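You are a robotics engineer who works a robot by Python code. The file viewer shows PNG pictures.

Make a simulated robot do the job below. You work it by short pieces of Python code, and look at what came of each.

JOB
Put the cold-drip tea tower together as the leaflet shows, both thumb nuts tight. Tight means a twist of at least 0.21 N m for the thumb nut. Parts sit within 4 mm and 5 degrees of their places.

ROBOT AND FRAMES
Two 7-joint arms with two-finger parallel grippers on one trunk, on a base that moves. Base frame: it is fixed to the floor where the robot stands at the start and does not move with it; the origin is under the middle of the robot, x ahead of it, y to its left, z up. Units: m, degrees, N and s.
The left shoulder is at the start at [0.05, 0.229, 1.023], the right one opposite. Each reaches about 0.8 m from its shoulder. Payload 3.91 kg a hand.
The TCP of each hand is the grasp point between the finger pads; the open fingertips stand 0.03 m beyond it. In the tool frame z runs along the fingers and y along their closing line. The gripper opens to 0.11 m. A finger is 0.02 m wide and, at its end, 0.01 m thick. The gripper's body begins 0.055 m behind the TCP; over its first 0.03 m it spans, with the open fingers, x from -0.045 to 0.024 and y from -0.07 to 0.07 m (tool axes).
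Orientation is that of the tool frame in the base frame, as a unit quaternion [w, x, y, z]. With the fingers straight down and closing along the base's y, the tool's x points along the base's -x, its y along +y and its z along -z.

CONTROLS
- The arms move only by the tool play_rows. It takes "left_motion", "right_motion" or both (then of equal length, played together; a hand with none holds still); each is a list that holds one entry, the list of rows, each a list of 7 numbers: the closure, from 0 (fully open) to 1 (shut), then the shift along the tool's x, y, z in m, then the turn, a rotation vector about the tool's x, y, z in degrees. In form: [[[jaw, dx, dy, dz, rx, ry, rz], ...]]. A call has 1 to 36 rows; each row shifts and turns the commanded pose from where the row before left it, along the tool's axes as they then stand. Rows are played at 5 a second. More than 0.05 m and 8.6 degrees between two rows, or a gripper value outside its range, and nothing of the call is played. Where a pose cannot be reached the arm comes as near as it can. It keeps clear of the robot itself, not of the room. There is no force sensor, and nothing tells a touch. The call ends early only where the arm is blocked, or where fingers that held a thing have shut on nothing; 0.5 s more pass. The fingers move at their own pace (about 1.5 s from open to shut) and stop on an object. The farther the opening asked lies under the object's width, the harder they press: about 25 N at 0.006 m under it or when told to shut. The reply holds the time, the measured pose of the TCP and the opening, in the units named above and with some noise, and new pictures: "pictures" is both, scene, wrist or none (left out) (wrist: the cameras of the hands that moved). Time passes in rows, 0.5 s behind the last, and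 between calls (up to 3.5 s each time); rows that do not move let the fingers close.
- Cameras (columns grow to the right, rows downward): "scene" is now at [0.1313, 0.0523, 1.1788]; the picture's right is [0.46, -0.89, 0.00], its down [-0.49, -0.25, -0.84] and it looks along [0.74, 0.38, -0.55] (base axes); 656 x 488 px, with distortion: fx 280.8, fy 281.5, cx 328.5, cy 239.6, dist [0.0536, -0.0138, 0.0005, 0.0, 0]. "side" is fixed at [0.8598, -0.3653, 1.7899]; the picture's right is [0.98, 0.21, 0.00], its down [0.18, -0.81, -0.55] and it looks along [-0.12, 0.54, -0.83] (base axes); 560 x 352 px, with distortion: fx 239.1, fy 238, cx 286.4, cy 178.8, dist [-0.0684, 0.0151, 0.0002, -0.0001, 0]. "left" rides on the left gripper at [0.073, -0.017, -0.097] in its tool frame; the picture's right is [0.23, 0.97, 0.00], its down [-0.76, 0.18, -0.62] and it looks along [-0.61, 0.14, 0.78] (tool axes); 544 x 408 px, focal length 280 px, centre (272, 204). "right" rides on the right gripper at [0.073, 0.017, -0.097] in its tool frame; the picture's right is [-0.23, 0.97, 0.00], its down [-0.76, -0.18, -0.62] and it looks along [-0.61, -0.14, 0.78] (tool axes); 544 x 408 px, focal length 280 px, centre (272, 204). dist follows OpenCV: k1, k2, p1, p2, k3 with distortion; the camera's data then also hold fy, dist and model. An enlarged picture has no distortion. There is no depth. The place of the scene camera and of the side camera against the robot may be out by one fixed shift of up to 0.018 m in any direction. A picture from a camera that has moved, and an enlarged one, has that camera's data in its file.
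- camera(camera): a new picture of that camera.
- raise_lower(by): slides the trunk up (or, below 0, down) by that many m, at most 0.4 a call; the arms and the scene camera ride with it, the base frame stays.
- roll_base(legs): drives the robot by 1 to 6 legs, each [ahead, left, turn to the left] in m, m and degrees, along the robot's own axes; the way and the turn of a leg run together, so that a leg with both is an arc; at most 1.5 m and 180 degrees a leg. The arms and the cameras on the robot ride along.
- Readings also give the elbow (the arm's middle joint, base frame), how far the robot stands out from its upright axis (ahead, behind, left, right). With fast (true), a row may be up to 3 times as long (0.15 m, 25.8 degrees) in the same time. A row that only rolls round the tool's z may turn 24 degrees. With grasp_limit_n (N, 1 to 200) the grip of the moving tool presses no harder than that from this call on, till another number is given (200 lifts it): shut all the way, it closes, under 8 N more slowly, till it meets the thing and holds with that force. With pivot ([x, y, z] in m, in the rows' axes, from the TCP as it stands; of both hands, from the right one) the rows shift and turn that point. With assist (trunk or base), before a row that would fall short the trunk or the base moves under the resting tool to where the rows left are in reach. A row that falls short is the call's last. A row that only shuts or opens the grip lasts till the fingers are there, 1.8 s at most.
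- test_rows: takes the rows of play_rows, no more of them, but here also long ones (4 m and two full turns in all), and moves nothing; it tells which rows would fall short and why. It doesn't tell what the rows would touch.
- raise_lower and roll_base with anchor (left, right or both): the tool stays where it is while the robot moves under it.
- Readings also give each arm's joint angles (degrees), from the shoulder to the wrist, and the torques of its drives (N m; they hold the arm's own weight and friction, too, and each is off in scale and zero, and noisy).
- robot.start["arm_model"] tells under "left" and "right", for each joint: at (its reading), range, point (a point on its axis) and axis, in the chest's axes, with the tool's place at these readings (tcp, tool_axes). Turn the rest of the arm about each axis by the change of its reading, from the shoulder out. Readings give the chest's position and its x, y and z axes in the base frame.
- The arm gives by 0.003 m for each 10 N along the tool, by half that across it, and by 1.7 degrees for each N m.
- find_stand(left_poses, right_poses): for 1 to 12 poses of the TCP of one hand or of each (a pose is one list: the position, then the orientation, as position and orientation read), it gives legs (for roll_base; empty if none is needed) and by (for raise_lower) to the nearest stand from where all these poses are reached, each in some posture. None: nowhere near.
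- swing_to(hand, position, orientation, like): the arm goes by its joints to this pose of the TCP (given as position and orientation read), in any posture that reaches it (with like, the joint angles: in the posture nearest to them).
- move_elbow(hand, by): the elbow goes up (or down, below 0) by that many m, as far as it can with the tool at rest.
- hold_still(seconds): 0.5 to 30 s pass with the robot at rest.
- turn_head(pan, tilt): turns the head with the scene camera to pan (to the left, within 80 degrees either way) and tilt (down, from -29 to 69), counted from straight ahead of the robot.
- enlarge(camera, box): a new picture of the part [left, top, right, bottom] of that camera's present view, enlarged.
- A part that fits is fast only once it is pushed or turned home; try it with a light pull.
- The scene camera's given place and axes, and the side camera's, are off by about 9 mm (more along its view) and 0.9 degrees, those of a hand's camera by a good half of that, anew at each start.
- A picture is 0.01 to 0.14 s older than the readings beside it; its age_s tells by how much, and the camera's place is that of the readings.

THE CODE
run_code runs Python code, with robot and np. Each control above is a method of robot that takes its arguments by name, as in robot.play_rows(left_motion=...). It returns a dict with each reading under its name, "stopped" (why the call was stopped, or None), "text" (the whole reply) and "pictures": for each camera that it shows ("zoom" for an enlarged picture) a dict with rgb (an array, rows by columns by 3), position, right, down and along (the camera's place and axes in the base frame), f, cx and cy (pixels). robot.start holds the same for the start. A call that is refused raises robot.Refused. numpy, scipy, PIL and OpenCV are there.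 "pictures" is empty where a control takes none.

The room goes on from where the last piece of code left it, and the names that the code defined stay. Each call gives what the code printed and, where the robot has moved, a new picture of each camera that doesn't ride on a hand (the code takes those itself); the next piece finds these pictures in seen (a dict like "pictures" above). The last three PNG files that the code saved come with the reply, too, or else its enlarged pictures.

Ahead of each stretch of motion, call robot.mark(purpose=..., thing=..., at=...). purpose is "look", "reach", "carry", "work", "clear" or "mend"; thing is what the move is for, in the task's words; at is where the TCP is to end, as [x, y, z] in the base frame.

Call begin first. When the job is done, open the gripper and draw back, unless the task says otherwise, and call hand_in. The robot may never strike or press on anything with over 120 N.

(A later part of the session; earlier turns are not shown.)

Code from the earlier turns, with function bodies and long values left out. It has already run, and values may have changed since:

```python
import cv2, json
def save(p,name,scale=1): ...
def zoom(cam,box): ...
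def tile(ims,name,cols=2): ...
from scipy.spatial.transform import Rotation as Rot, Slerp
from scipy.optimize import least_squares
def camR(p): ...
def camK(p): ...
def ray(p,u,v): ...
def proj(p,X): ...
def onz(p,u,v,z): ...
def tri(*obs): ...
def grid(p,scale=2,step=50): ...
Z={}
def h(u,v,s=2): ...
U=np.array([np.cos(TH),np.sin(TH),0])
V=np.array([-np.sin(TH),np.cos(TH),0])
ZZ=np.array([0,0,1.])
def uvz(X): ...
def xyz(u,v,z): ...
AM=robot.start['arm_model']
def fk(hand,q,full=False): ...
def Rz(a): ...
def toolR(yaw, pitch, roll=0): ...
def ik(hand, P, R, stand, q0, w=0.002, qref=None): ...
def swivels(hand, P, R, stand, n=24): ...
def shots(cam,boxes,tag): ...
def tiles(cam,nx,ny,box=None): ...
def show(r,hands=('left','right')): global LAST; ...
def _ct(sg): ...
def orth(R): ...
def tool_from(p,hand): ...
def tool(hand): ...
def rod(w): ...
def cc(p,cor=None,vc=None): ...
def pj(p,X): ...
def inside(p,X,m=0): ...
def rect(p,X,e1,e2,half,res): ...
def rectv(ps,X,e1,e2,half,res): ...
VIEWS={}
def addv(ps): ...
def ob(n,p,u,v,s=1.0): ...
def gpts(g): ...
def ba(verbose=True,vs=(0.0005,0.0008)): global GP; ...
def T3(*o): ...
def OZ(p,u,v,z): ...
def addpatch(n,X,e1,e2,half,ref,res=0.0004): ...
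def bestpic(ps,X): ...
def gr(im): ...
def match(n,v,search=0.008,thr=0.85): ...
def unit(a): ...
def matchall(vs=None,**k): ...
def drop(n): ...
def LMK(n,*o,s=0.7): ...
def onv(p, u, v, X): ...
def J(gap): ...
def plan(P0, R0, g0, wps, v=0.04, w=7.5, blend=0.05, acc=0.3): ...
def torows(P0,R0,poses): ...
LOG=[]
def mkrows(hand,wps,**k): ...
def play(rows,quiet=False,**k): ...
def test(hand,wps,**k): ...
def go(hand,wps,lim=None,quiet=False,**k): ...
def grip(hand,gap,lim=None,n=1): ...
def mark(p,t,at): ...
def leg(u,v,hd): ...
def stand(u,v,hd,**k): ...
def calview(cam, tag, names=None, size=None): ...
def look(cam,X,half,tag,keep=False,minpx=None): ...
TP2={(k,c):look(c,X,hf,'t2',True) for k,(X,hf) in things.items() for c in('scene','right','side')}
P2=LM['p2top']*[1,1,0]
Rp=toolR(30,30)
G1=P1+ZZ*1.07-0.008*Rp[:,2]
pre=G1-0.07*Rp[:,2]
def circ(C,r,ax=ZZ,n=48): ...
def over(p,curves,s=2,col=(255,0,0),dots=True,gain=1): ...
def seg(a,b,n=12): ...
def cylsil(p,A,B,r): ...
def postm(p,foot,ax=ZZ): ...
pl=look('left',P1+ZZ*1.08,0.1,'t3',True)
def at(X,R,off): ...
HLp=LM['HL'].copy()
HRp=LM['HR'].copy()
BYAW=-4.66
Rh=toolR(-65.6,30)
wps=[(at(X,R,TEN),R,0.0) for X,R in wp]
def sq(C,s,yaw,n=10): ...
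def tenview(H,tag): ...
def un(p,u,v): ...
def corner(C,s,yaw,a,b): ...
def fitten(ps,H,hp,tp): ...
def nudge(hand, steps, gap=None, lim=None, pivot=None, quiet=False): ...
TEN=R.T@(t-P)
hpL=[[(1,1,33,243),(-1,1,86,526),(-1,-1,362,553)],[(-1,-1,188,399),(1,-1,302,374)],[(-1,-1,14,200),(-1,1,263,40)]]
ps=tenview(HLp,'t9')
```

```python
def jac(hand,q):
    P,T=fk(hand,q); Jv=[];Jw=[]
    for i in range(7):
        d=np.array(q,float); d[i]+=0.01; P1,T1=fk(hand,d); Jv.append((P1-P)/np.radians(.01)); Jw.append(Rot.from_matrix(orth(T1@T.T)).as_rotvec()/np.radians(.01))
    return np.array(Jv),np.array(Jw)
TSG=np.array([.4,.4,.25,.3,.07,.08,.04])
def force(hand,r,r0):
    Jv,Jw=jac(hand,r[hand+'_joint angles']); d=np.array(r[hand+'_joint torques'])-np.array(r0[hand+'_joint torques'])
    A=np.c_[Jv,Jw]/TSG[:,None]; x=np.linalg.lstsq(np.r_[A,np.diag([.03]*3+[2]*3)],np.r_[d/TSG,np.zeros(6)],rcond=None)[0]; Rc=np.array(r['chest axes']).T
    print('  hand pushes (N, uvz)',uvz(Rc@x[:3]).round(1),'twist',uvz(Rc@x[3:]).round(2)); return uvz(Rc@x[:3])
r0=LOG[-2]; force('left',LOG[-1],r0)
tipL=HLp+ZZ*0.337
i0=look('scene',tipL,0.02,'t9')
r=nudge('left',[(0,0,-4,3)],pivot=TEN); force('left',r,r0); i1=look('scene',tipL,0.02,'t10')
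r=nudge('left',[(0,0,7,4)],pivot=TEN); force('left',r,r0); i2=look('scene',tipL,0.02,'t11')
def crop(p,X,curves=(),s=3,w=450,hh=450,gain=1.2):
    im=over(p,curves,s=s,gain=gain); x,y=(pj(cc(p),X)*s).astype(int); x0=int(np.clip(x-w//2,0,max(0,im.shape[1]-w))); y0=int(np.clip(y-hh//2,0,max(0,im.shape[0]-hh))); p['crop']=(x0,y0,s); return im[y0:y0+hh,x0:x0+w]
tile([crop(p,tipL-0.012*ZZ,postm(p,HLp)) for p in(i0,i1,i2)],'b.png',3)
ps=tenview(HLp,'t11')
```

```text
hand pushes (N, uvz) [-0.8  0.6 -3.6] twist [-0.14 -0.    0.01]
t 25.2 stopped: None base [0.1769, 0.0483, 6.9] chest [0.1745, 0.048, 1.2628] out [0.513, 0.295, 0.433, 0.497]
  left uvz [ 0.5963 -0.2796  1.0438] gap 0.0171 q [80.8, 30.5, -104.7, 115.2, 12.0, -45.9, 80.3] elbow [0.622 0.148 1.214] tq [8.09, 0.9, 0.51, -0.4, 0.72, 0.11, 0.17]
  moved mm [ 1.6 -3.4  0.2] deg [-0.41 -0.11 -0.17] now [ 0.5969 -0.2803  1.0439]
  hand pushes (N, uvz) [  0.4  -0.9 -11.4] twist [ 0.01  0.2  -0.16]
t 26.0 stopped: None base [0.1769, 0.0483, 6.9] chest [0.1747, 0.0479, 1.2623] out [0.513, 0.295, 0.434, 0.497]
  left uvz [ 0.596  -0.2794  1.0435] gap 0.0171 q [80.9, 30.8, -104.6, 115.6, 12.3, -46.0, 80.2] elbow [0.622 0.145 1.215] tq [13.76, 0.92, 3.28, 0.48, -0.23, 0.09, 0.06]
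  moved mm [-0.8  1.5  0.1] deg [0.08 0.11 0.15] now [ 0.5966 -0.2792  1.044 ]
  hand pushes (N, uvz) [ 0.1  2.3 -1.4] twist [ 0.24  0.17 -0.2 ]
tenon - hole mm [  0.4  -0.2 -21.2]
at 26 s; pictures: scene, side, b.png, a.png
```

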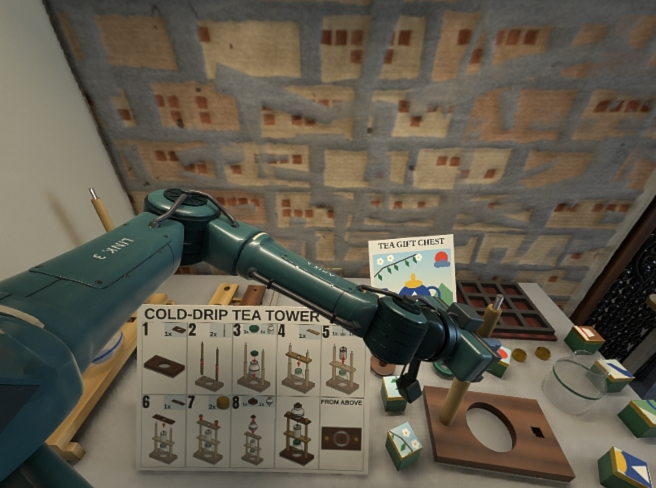

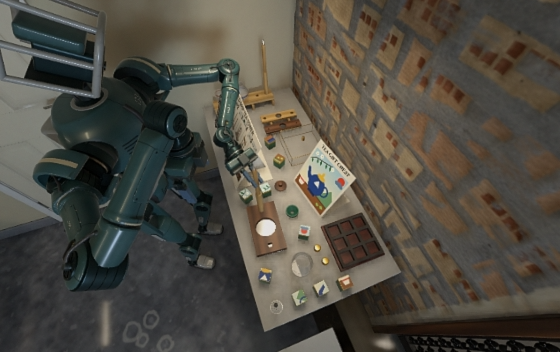

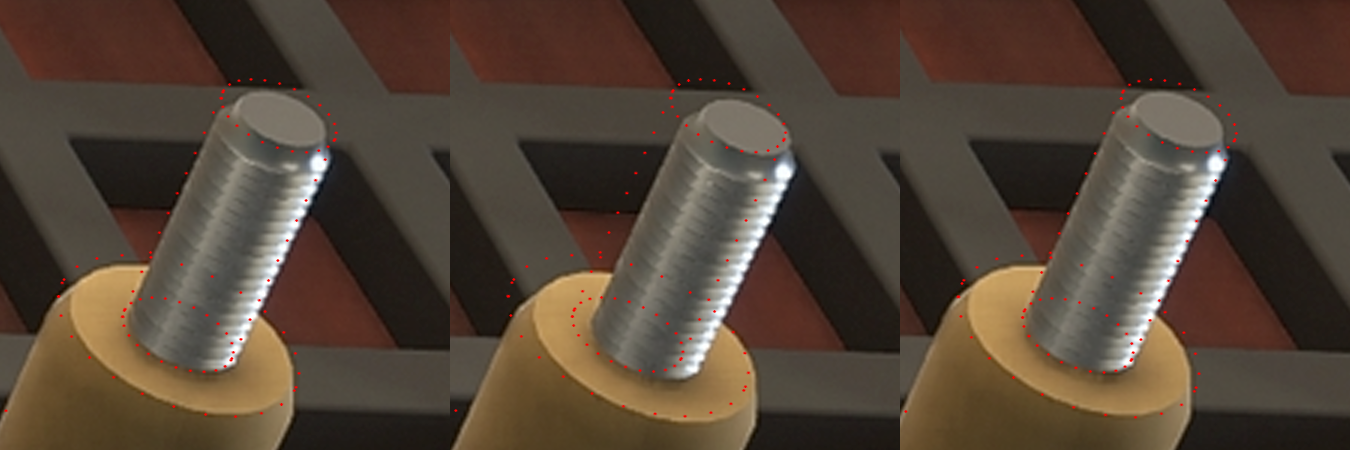

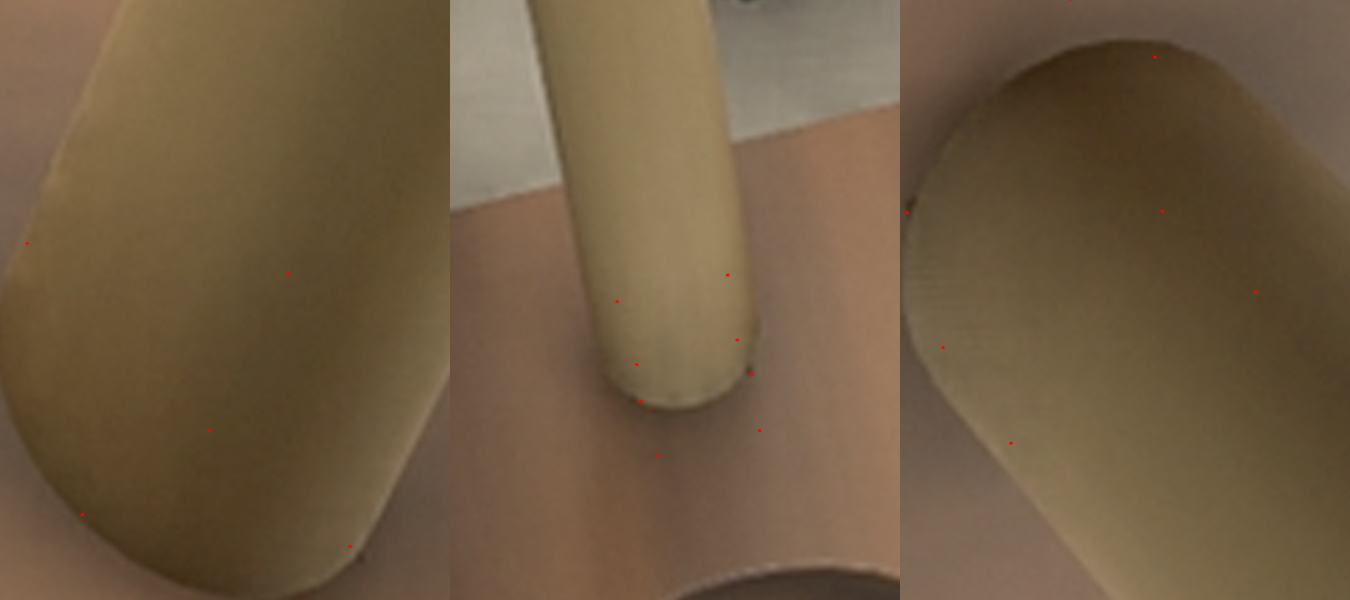

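```python
r=nudge('left',[(0,0,3,2)],pivot=TEN); force('left',r,r0); i3=look('scene',tipL,0.02,'t12')
tile([crop(p,tipL-0.012*ZZ,postm(p,HLp)) for p in(i0,i2,i3)],'b.png',3)
ps=tenview(HLp,'t12')
for p in(i0,i1,i2,i3): print(p['position'],p['along'])
```

```text
t 26.7 stopped: None base [0.1769, 0.0483, 6.9] chest [0.1748, 0.0479, 1.2624] out [0.513, 0.295, 0.434, 0.497]
  left uvz [ 0.5969 -0.278   1.0478] gap 0.0171 q [81.6, 30.7, -104.6, 115.8, 13.5, -46.2, 79.8] elbow [0.622 0.147 1.216] tq [15.3, 0.81, 4.65, 0.92, -0.73, 0.13, 0.14]
  moved mm [-0.9  2.4  3.4] deg [0.33 0.29 0.11] now [ 0.5971 -0.2784  1.0475]
  hand pushes (N, uvz) [-0.6  3.1  1.7] twist [-0.05  0.03 -0.04]
tenon - hole mm [ -0.5   2.2 -17.7]
[0.2997 0.1156 1.4192] [ 0.6919  0.4695 -0.5485]
[0.2989 0.1156 1.4193] [ 0.6923  0.4695 -0.548 ]
[0.3    0.1155 1.4189] [ 0.6918  0.4695 -0.5487]
[0.3    0.1156 1.419 ] [ 0.6917  0.4695 -0.5487]
at 27 s; pictures: scene, side, b.png, a.png
```

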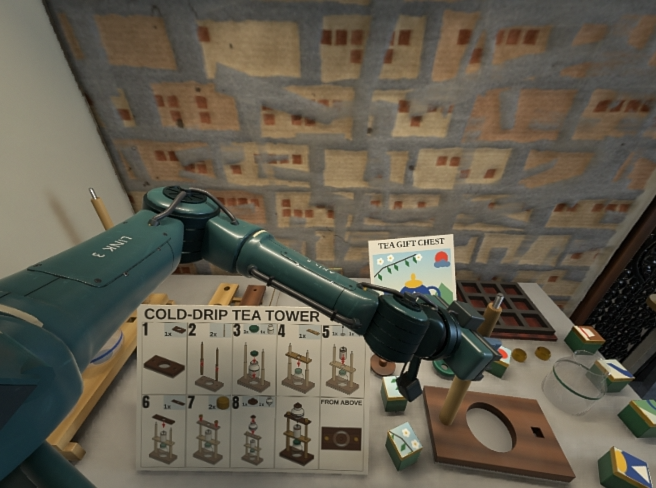

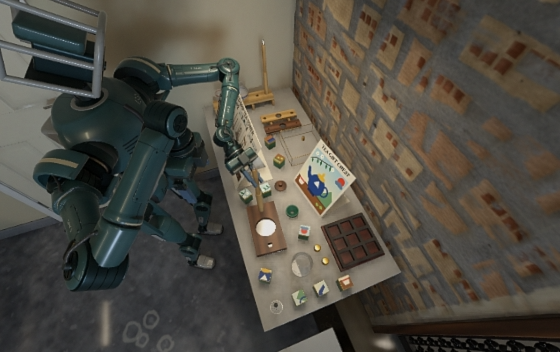

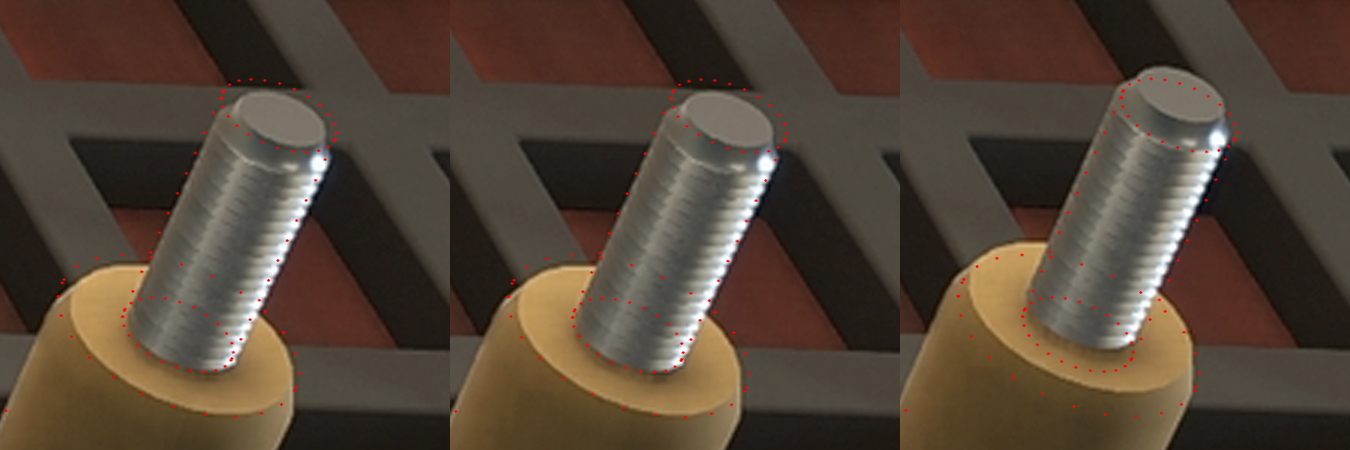

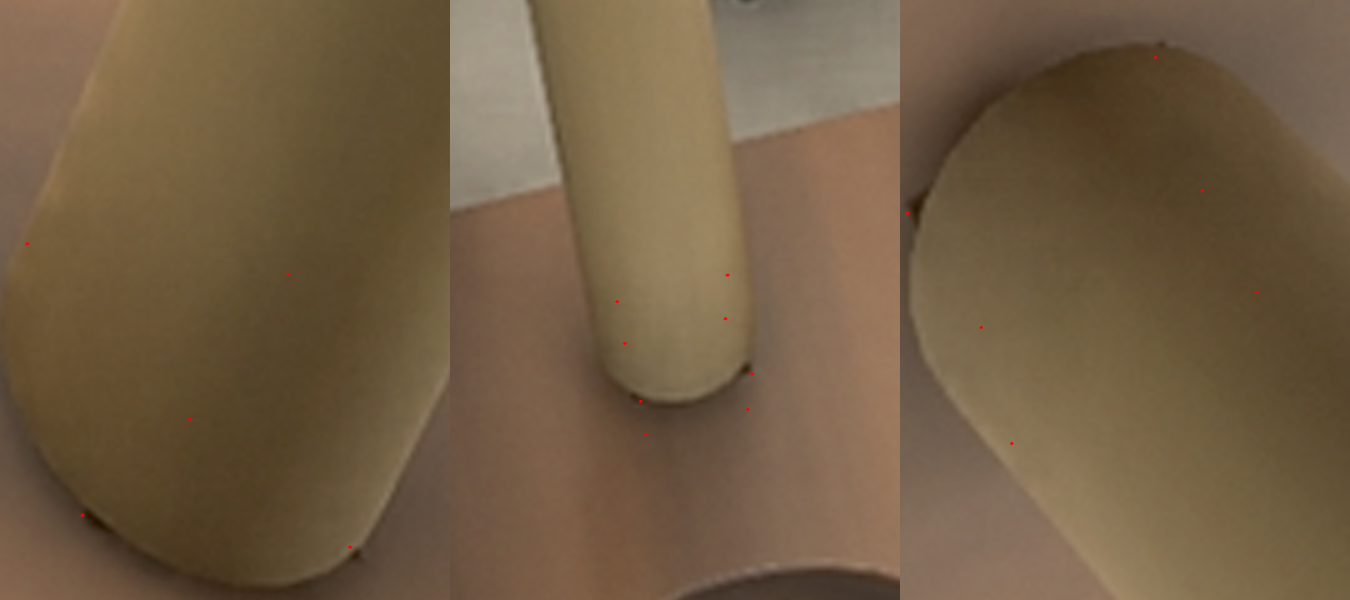

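```python
def fitcirc(obs,C0,r0,fixr=False,fixz=False):
    rays=[ray(cc(p),u,v) for p,u,v in obs]
    def f(x):
        C=C0+xyz(*x[:3])/1e3; e=[(np.linalg.norm((o+d*(C[2]-o[2])/d[2]-C)[:2])*1e3-x[3])*abs(d[2])**.5 for o,d in rays]
        return np.r_[e,(x[3]-r0*1e3)*(10 if fixr else .001),x[2]*(10 if fixz else .001)]
    s=least_squares(f,[0,0,0,r0*1e3]); C=C0+xyz(*s.x[:3])/1e3; print('circle',uvz(C),'d mm',s.x[:3].round(2),'r',s.x[3].round(2),'rms',np.std(s.fun[:-2]).round(2)); return C,s.x[3]/1e3
offs=[np.mean([np.array(un(p,u,v))-pj(cc(p),corner(HLp,.0173,BYAW,a,b)) for a,b,u,v in x],0) for p,x in zip(ps,hpL)]
pk=[[(0,350),(30,455),(85,520),(150,570),(250,597),(330,580)],[(158,375),(190,402),(227,409),(270,398),(298,372)],[(3,270),(15,200),(90,92),(225,40),(300,62)]]
_=fitcirc([(p,*(np.array(un(p,u,v))-o)) for p,o,k in zip(ps,offs,pk) for u,v in k],HLp,0.012)
```

```text
circle [ 0.6003 -0.2859  0.7924] d mm [-0.23  0.13 -0.3 ] r 12.06 rms 0.21
at 27 s; pictures: none, as the robot has not moved
```

```python
r=nudge('left',[(0,0,-4,2),(-0.5,1.5,-11,4)],pivot=TEN); force('left',r,r0); i4=look('scene',tipL,0.02,'t13')
r=nudge('left',[(0.5,-1.5,11,3),(0,0,3,2)],pivot=TEN); force('left',r,r0); i5=look('scene',tipL,0.02,'t14')
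tile([crop(p,tipL-0.012*ZZ,postm(p,HLp)) for p in(i2,i4,i5)],'b.png',3)
ps=tenview(HLp,'t14')
```

```text
t 28.2 stopped: None base [0.1769, 0.0483, 6.9] chest [0.1741, 0.0472, 1.2651] out [0.513, 0.295, 0.434, 0.498]
  left uvz [ 0.5957 -0.2791  1.0428] gap 0.0178 q [80.3, 30.6, -105.0, 115.3, 10.2, -45.7, 81.2] elbow [0.622 0.145 1.211] tq [5.33, 1.3, -1.72, -1.29, 1.45, -0.08, 0.1]
  moved mm [ 2.8 -6.1 -3.8] deg [-1.02 -0.87 -0.26] now [ 0.5957 -0.2795  1.0435]
  hand pushes (N, uvz) [  1.3  -2.  -17.1] twist [ 0.25  0.25 -0.2 ]
t 29.7 stopped: None base [0.1769, 0.0483, 6.9] chest [0.1764, 0.0478, 1.2633] out [0.513, 0.295, 0.433, 0.497]
  left uvz [ 0.596  -0.2787  1.0461] gap 0.0174 q [81.6, 30.5, -105.0, 115.6, 13.1, -46.2, 80.2] elbow [0.625 0.146 1.218] tq [15.21, 0.41, 4.64, 0.35, -0.71, 0.39, 0.07]
  moved mm [-3.4  5.   1.4] deg [1.   0.81 0.2 ] now [ 0.5962 -0.2792  1.0451]
  hand pushes (N, uvz) [1.1 0.  0.5] twist [ 0.06  0.19 -0.34]
tenon - hole mm [ -1.    1.2 -20.1]
at 30 s; pictures: scene, side, b.png, a.png
```

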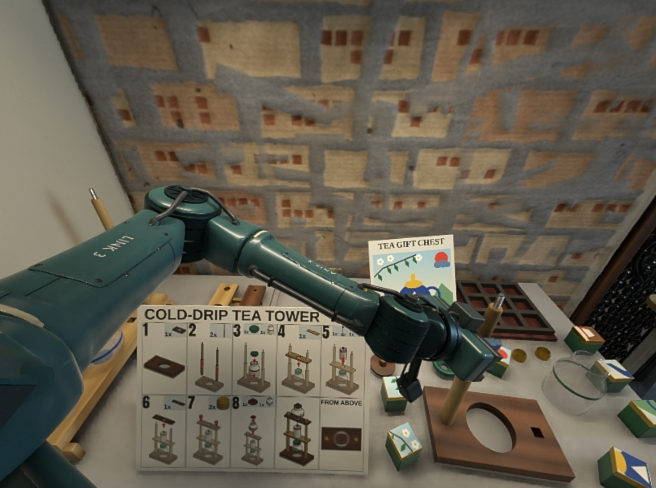

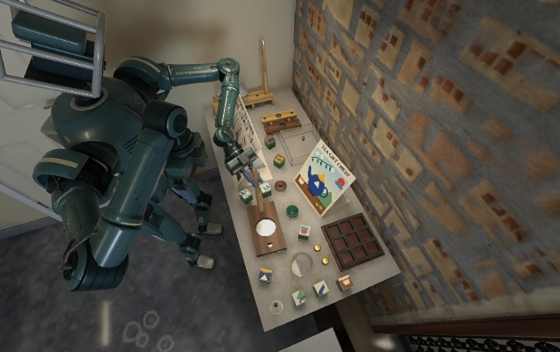

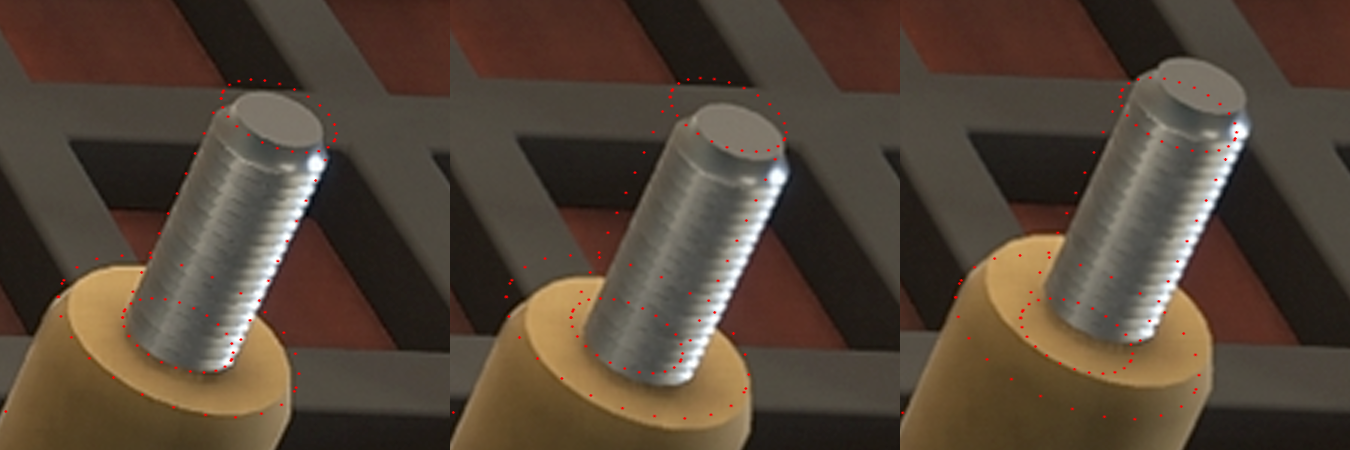

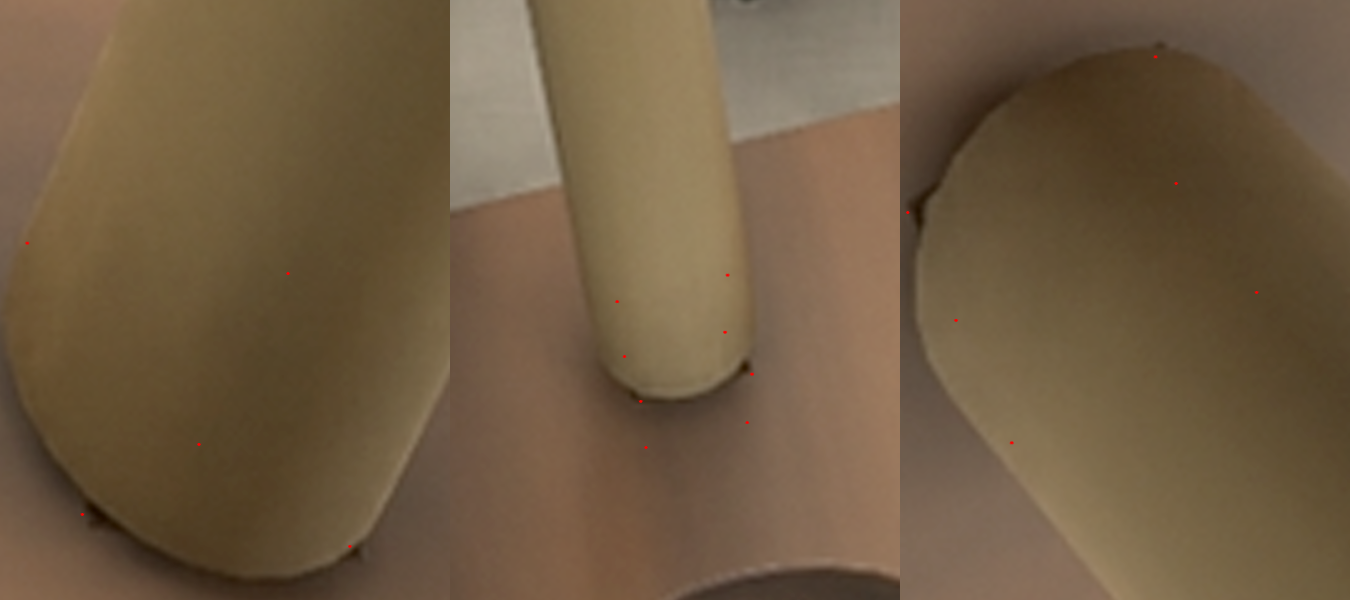

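```python
r=nudge('left',[(0,0.5,-4.5,3)],pivot=TEN); force('left',r,r0)
P,R=tool('left')
mark('clear','post',P-0.06*R[:,2])
grip('left',0.05)
i6=look('scene',tipL,0.02,'t15')
G2=P2+ZZ*1.07-0.008*Rp[:,2]
mark('reach','second post',G2)
go('left',[(P-0.075*R[:,2],R,0.05),(xyz(.68,-.03,1.17),toolR(-32,30),0.05),(xyz(.745,.34,1.15),toolR(22,30),0.05),(G2-0.06*Rp[:,2],Rp,0.05),(G2,Rp,0.04,0.02)],blend=0.05)
i7=look('scene',tipL,0.02,'t16'); pl=look('left',P2+ZZ*1.06,0.06,'t16')
tile([crop(p,tipL-0.012*ZZ,postm(p,HLp)) for p in(i6,i7)]+[over(pl,postm(pl,P2+ZZ*.8234),s=1)],'b.png',3)
```

```text
t 30.5 stopped: None base [0.1769, 0.0483, 6.9] chest [0.1763, 0.0477, 1.2633] out [0.513, 0.295, 0.434, 0.498]
  left uvz [ 0.5962 -0.2776  1.0421] gap 0.0174 q [80.9, 30.7, -104.9, 115.4, 12.2, -45.9, 80.4] elbow [0.621 0.147 1.213] tq [13.46, 1.24, 4.06, 0.67, -0.59, 0.25, 0.13]
  moved mm [ 1.3 -0.9 -3.7] deg [-0.17  0.02 -0.02] now [ 0.5976 -0.2793  1.0414]
  hand pushes (N, uvz) [ 0.1  3.2 -1.1] twist [-0.34  0.04 -0.27]
t 31.3 stopped: None base [0.1769, 0.0483, 6.9] chest [0.1763, 0.0477, 1.2633] out [0.524, 0.295, 0.434, 0.498]
  left uvz [ 0.596  -0.2766  1.0417] gap 0.0504 q [80.7, 30.7, -104.9, 115.4, 12.0, -45.9, 80.4] elbow [0.624 0.151 1.217] tq [15.07, 0.13, 4.51, 0.46, -0.68, 0.19, 0.07]
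26 rows: left hand would fall short: row 11 (row 11: joint 4 at its end (1 is at the shoulder); short by 0.01 m and 1.0 degrees; another posture of the arm reaches the last pose; with assist the robot looks for a place from which the rows are in reach)
Traceback (most recent call last):
  File "code32", line 9, in <module>
    go('left',[(P-0.075*R[:,2],R,0.05),(xyz(.68,-.03,1.17),toolR(-32,30),0.05),(xyz(.745,.34,1.15),toolR(22,30),0.05),(G2-0.06*Rp[:,2],Rp,0.05),(G2,Rp,0.04,0.02)],blend=0.05)
    ~~^^^^^^^^^^^^^^^^^^^^^^^^^^^^^^^^^^^^^^^^^^^^^^^^^^^^^^^^^^^^^^^^^^^^^^^^^^^^^^^^^^^^^^^^^^^^^^^^^^^^^^^^^^^^^^^^^^^^^^^^^^^^^^^^^^^^^^^^^^^^^^^^^^^^^^^^^^^^^^^^^^^^^^^^
  File "code17", line 45, in go
    if not test(hand,wps,**k): raise Exception('not in reach')
                               ^^^^^^^^^^^^^^^^^^^^^^^^^^^^^^^
Exception: not in reach
at 32 s; pictures: scene, side, 353_zoom.png
```

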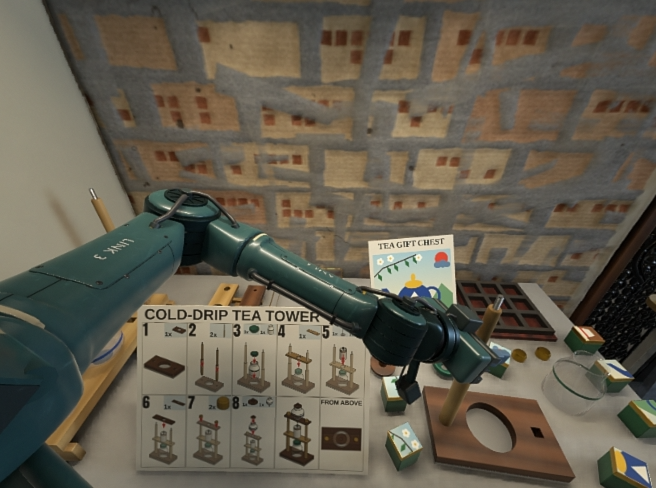

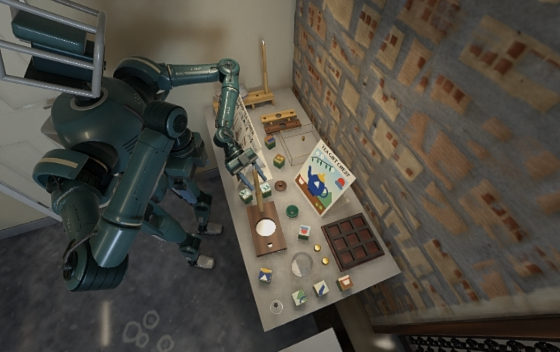

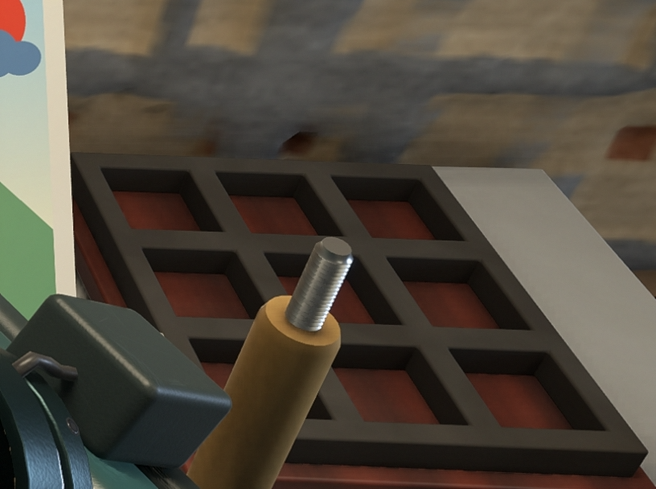

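```python
go('left',[(P-0.075*R[:,2],R,0.05),(xyz(.72,-.10,1.15),toolR(-45,30),0.05),(xyz(.79,.10,1.16),toolR(-12,30),0.05),(xyz(.775,.36,1.14),toolR(24,30),0.05),(G2-0.06*Rp[:,2],Rp,0.05),(G2,Rp,0.04,0.02)],blend=0.05)
i7=look('scene',tipL,0.02,'t16'); pl=look('left',P2+ZZ*1.06,0.06,'t16')
tile([crop(p,tipL-0.012*ZZ,postm(p,HLp)) for p in(i6,i7)]+[over(pl,postm(pl,P2+ZZ*.8234),s=1)],'b.png',3)
```

```text
27 rows: every row is in reach
t 37.5 stopped: None base [0.1769, 0.0483, 6.9] chest [0.1761, 0.0469, 1.2648] out [0.443, 0.295, 0.792, 0.498]
  left uvz [0.8531 0.4571 1.0749] gap 0.0413 q [99.4, 98.0, -115.1, 86.4, 27.1, -42.4, 80.3] elbow [0.427 0.423 1.253] tq [6.33, -1.4, 4.71, -1.91, -0.57, 0.3, 0.18]
  at [0.8551 0.4579 1.0749] err mm [-0.2 -0.7  0.9] deg [ 0.07  0.06 -0.1 ]
at 37 s; pictures: scene, side, b.png
```

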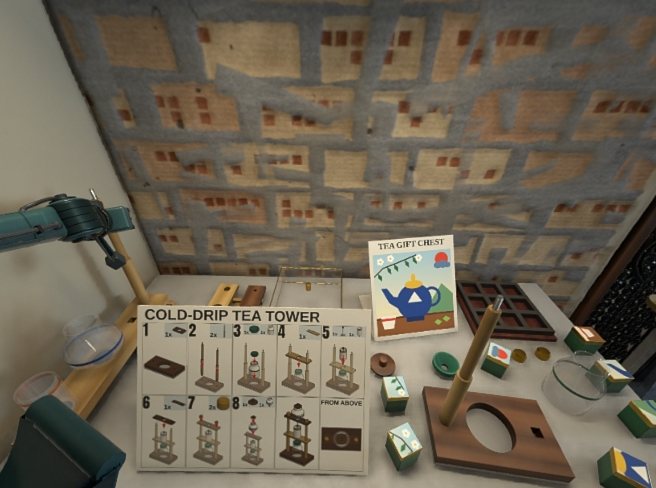

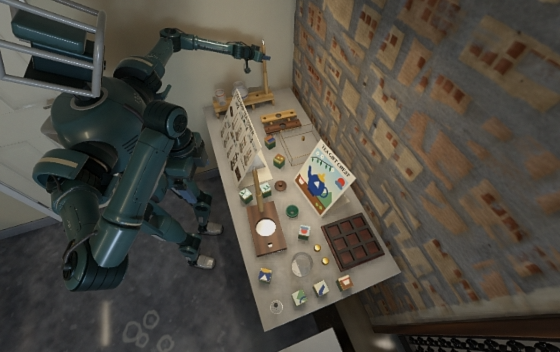

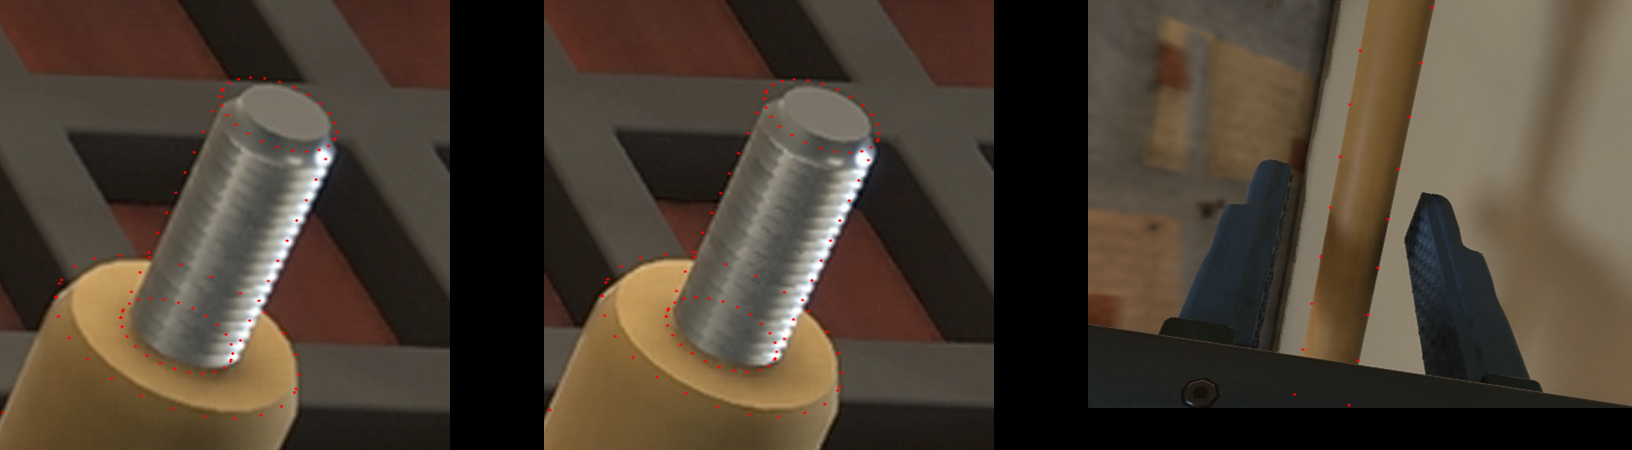

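```python
def fkj(hand,q):
    m=AM[hand]; R=np.eye(3); t=np.zeros(3); pts=[];ax=[]
    for i in range(7):
        a=unit(m['axis'][i]); p=np.array(m['point'][i]); pts.append(R@p+t); ax.append(R@a)
        Ri=rod(a*np.radians(q[i]-m['at'][i])); t=R@(p-Ri@p)+t; R=R@Ri
    P=R@np.array(m['tcp'])+t; T=R@orth(np.array(m['tool_axes']).T); ax=np.array(ax); pts=np.array(pts)
    return P,T,pts,np.r_[np.cross(ax,P-pts).T,ax.T]
def simik(hand,q,poses,st,W=np.ones(7),k0=0,qr=None):
    c=xyz(st[0],st[1],st[3]); Rc=Rz(st[2]+32); q=np.array(q,float); out=[]; rg=np.array(AM[hand]['range'])
    for P,R,*_ in poses:
        for it in range(4):
            p,T,pts,Jm=fkj(hand,q); e=np.r_[Rc.T@(P-c)-p,cv2.Rodrigues(Rc.T@R@T.T)[0].ravel()]
            Ji=(Jm*W).T@np.linalg.inv((Jm*W)@Jm.T+1e-5*np.eye(6)); dq=Ji@e
            if k0 and it==0: dq+=(np.eye(7)-Ji@Jm)@(k0*np.radians((rg.mean(1) if qr is None else qr)-q))
            q=np.clip(q+np.degrees(dq),rg[:,0],rg[:,1])
        p,T,pts,Jm=fkj(hand,q); out.append((q.copy(),np.array([c+Rc@pts[i] for i in(1,3,5)]),c+Rc@p,Rc@T))
    return out
stA=(0.175,-0.0526,-25.1,1.264)
def world(hand,q,st):
    p,T,pts,_=fkj(hand,q); c=xyz(st[0],st[1],st[3]); Rc=Rz(st[2]+32); return c+Rc@p,Rc@T
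TEN0=np.array([0.231,-0.0004,0.1415])
DATA=[([100.4,30.4,-71.5,75.8,93.4,-115.1,47.6],[(xyz(.70,.36,1.17),toolR(24,34),0.06),(pre,Rp,0.06)],[109.5,120.8,-112.2,116.0,24.8,-57.8,69.1]),
([109.5,120.8,-112.2,116.0,24.8,-57.8,69.1],[(G1,Rp,0.04)],[112.4,111.7,-121.1,99.4,23.3,-47.7,73.1]),
([112.3,111.7,-121.1,99.4,23.3,-47.7,73.1],[(G1+0.06*ZZ,Rp,0.04)],[112.2,112.5,-109.9,101.8,32.2,-54.3,61.6]),
([112.2,112.5,-109.9,101.8,32.2,-54.3,61.6],wps,[87.0,30.7,-104.7,117.5,18.9,-46.9,79.6]),
([80.7,30.7,-104.9,115.4,12.0,-45.9,80.4],[(P-0.075*R[:,2],R,0.05),(xyz(.72,-.10,1.15),toolR(-45,30),0.05),(xyz(.79,.10,1.16),toolR(-12,30),0.05),(xyz(.775,.36,1.14),toolR(24,30),0.05),(G2-0.06*Rp[:,2],Rp,0.05),(G2,Rp,0.04,0.02)],[99.4,98.0,-115.1,86.4,27.1,-42.4,80.3])]
for k0 in (0,0.01,0.03):
    for q0,w_,q1 in DATA:
        o=simik('left',q0,plan(*world('left',q0,stA),0,w_),stA,k0=k0); print(k0,(o[-1][0]-q1).round(1))
tile([TP2[k]['rgb'] for k in (('carafe','scene'),('carafe','right'),('funnel','scene'),('funnel','left'))],'a.png')
tile([TP2[k]['rgb'] for k in (('lid','scene'),('nuts','scene'),('plunger','scene'),('globe','scene'))],'b.png')
```

```text
0 [-19.5  -2.9  10.6  -0.3  -0.1   4.6  11.1]
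0 [-0.7  0.   0.5  0.2  0.1 -0.   0.2]
0 [-0.5  0.   0.2  0.2  0.   0.1  0.3]
0 [-0.3  0.  -0.6 -0.2 -0.9  0.1  0.8]
0 [ 1.5  0.1 -1.3 -0.4  0.   0.2 -0.2]
0.01 [-27.5  -3.5  15.2  -0.3  -0.5   6.2  15.5]
0.01 [-3.7 -0.6  2.2  0.2  0.   0.5  1.8]
0.01 [-3.7 -0.4  2.1  0.2  0.3  0.8  1.7]
0.01 [-12.2   1.6  12.4  -0.2   1.8  -3.5 -12.6]
0.01 [-19.9  -0.8  16.6  -0.4   0.2   1.6   3.9]
0.03 [-38.2  -3.8  21.5  -0.3  -1.2   8.2  21.5]
0.03 [-9.5 -1.7  5.6  0.2 -0.1  1.4  4.8]
0.03 [-9.9 -1.   5.9  0.2  0.6  2.1  4.4]
0.03 [-29.8  -0.3  31.4  -0.2   3.7  -9.3 -30.7]
0.03 [-45.1  -0.7  38.1  -0.4   0.1   3.1   8.4]
at 37 s; pictures: a.png, b.png
```

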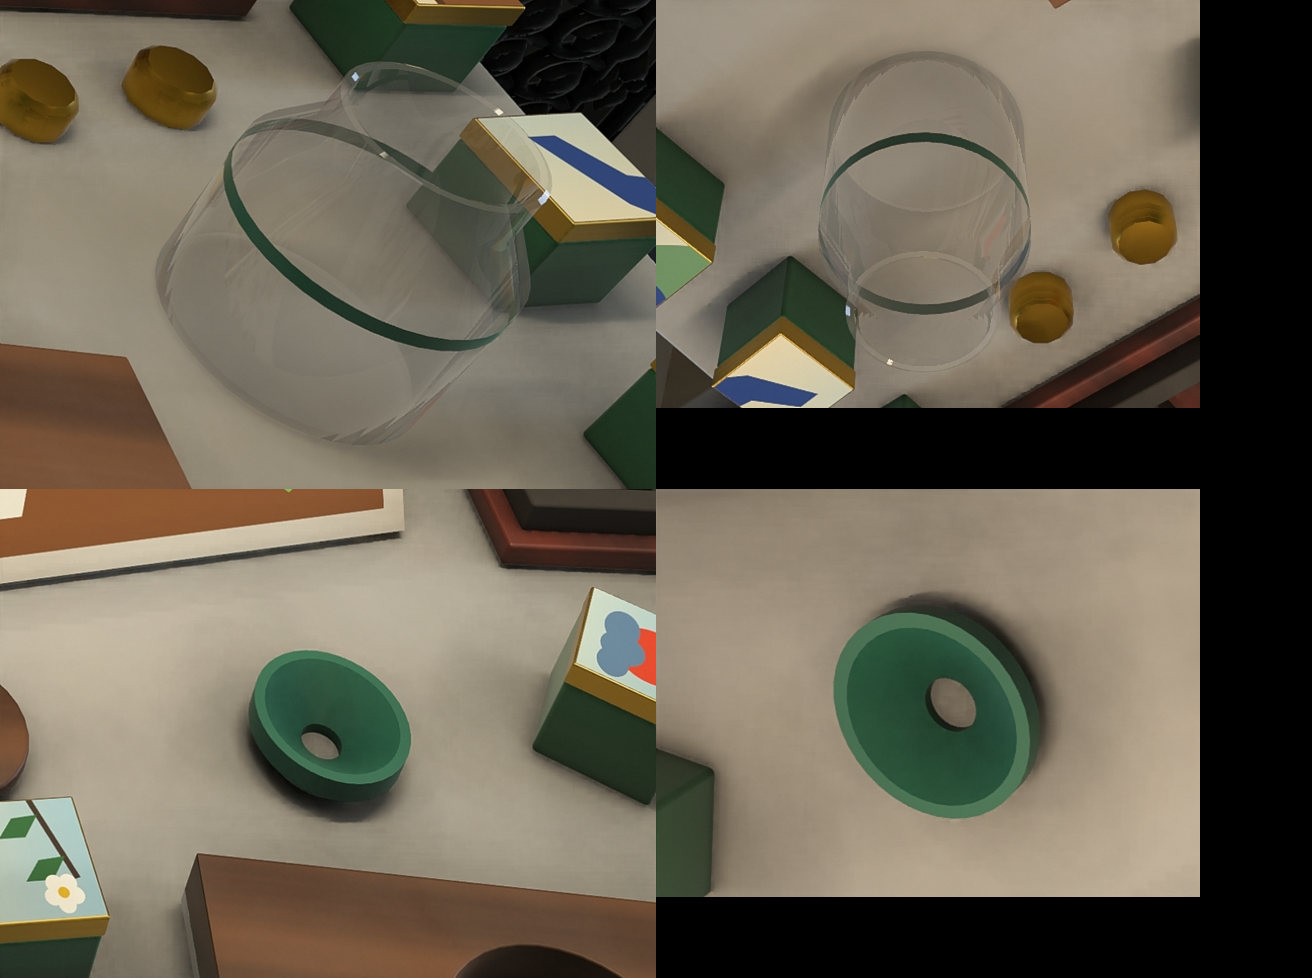

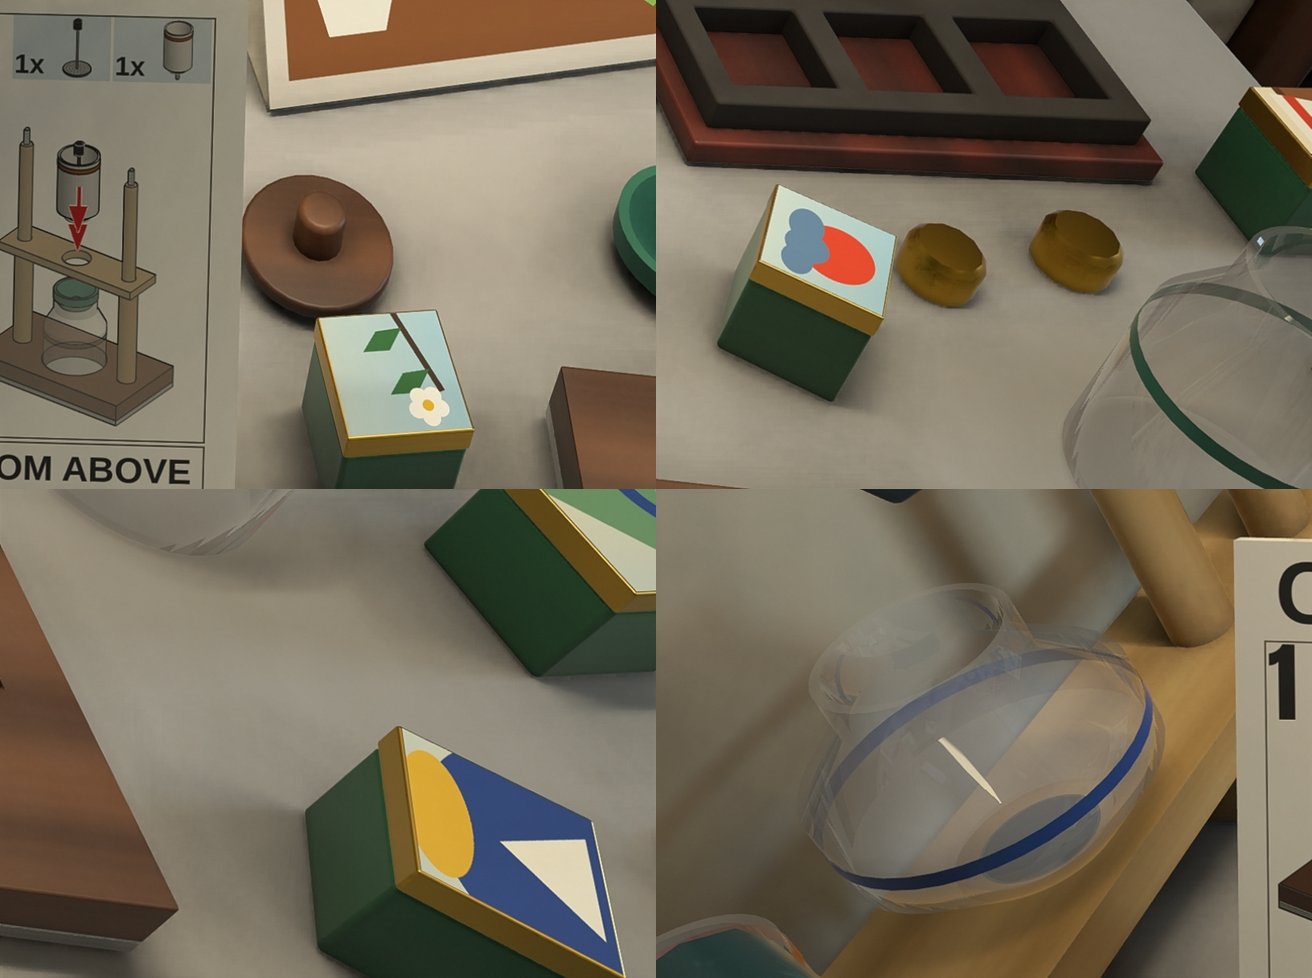

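```python
def O(p,pts,dx=0,dy=0,s=1): return [(p,*h(u-dx,v-dy,s)) for u,v in pts]
CB,rb=fitcirc(O(TP2['carafe','scene'],[(227,175),(290,121),(300,283),(455,345),(250,232),(380,327),(345,135)])+O(TP2['carafe','right'],[(268,137),(200,160),(335,158),(268,309),(215,295),(320,296),(165,225),(372,225)]),xyz(.68,-.575,.82),.04)
CR,rr=fitcirc(O(TP2['carafe','scene'],[(341,88),(380,62),(500,108),(551,188),(510,213),(385,157)])+O(TP2['carafe','right'],[(190,310),(268,251),(344,310),(268,371)]),xyz(.68,-.575,.87),.028)
FU,rf=fitcirc(O(TP2['funnel','scene'],[(254,205),(305,161),(411,248),(358,297),(300,275),(375,192)])+O(TP2['funnel','left'],[(178,205),(250,123),(374,252),(302,329),(220,290),(335,165)]),xyz(.728,-.335,.78),.028)
def elev(p,C,half,res):
    q=cc(p); d=unit((C-q['position'])*[1,1,0]); return rect(q,C,np.cross(d,ZZ),-ZZ,half,res)[0]
def gridon(im,step,col=(255,255,0)):
    im=im.copy(); n=im.shape[0]//2
    for i in range(n%step,im.shape[0],step):
        for j in range(n%step,im.shape[0],step): im[i,j]=col
    cv2.drawMarker(im,(n,n),(255,0,0),cv2.MARKER_CROSS,9,1); return im
def tops(C,views,half=0.04,res=0.00025):
    out=[]
    for v in views:
        im=rectv(VIEWS[v] if isinstance(v,tuple) else [v],C,-V,-U,half,res)[0]
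        out.append(gridon(im,int(round(0.005/res))) if im is not None else np.zeros((9,9,3),np.uint8))
    return out
vs=[('scene','t0'),('scene','t2'),('right','t2'),('side','t2')]
tile(tops(xyz(.772,-.530,.780),vs)+tops(xyz(.782,-.592,.780),vs)+tops(xyz(.724,-.187,.775),[('left','t0'),('scene','t2'),('left','t2'),('side','t2')])+tops((HLp+HRp)/2,vs,0.048,0.0003),'a.png',4)
pp=[bestpic(VIEWS[('scene','t0')],X) for X in (CB,FU,xyz(.772,-.53,.77),xyz(.532,-.682,.81))]
tile([gridon(elev(pp[0],CB*[1,1,0]+ZZ*.82,0.08,0.00025),20),gridon(elev(Z['sb'],FU*[1,1,0]+ZZ*.77,0.04,0.000125),40),gridon(elev(Z['sb'],xyz(.772,-.53,.77),0.04,0.000125),40),gridon(elev(pp[3],xyz(.532,-.682,.82),0.08,0.00025),20)],'b.png')
```

```text
circle [ 0.6803 -0.5787  0.8268] d mm [ 0.34 -3.65  6.76] r 41.93 rms 0.49
circle [ 0.678  -0.5771  0.8857] d mm [-2.01 -2.08 15.75] r 28.65 rms 0.22
circle [ 0.7334 -0.334   0.7816] d mm [5.36 1.01 1.56] r 29.83 rms 0.53
at 37 s; pictures: a.png, b.png
```

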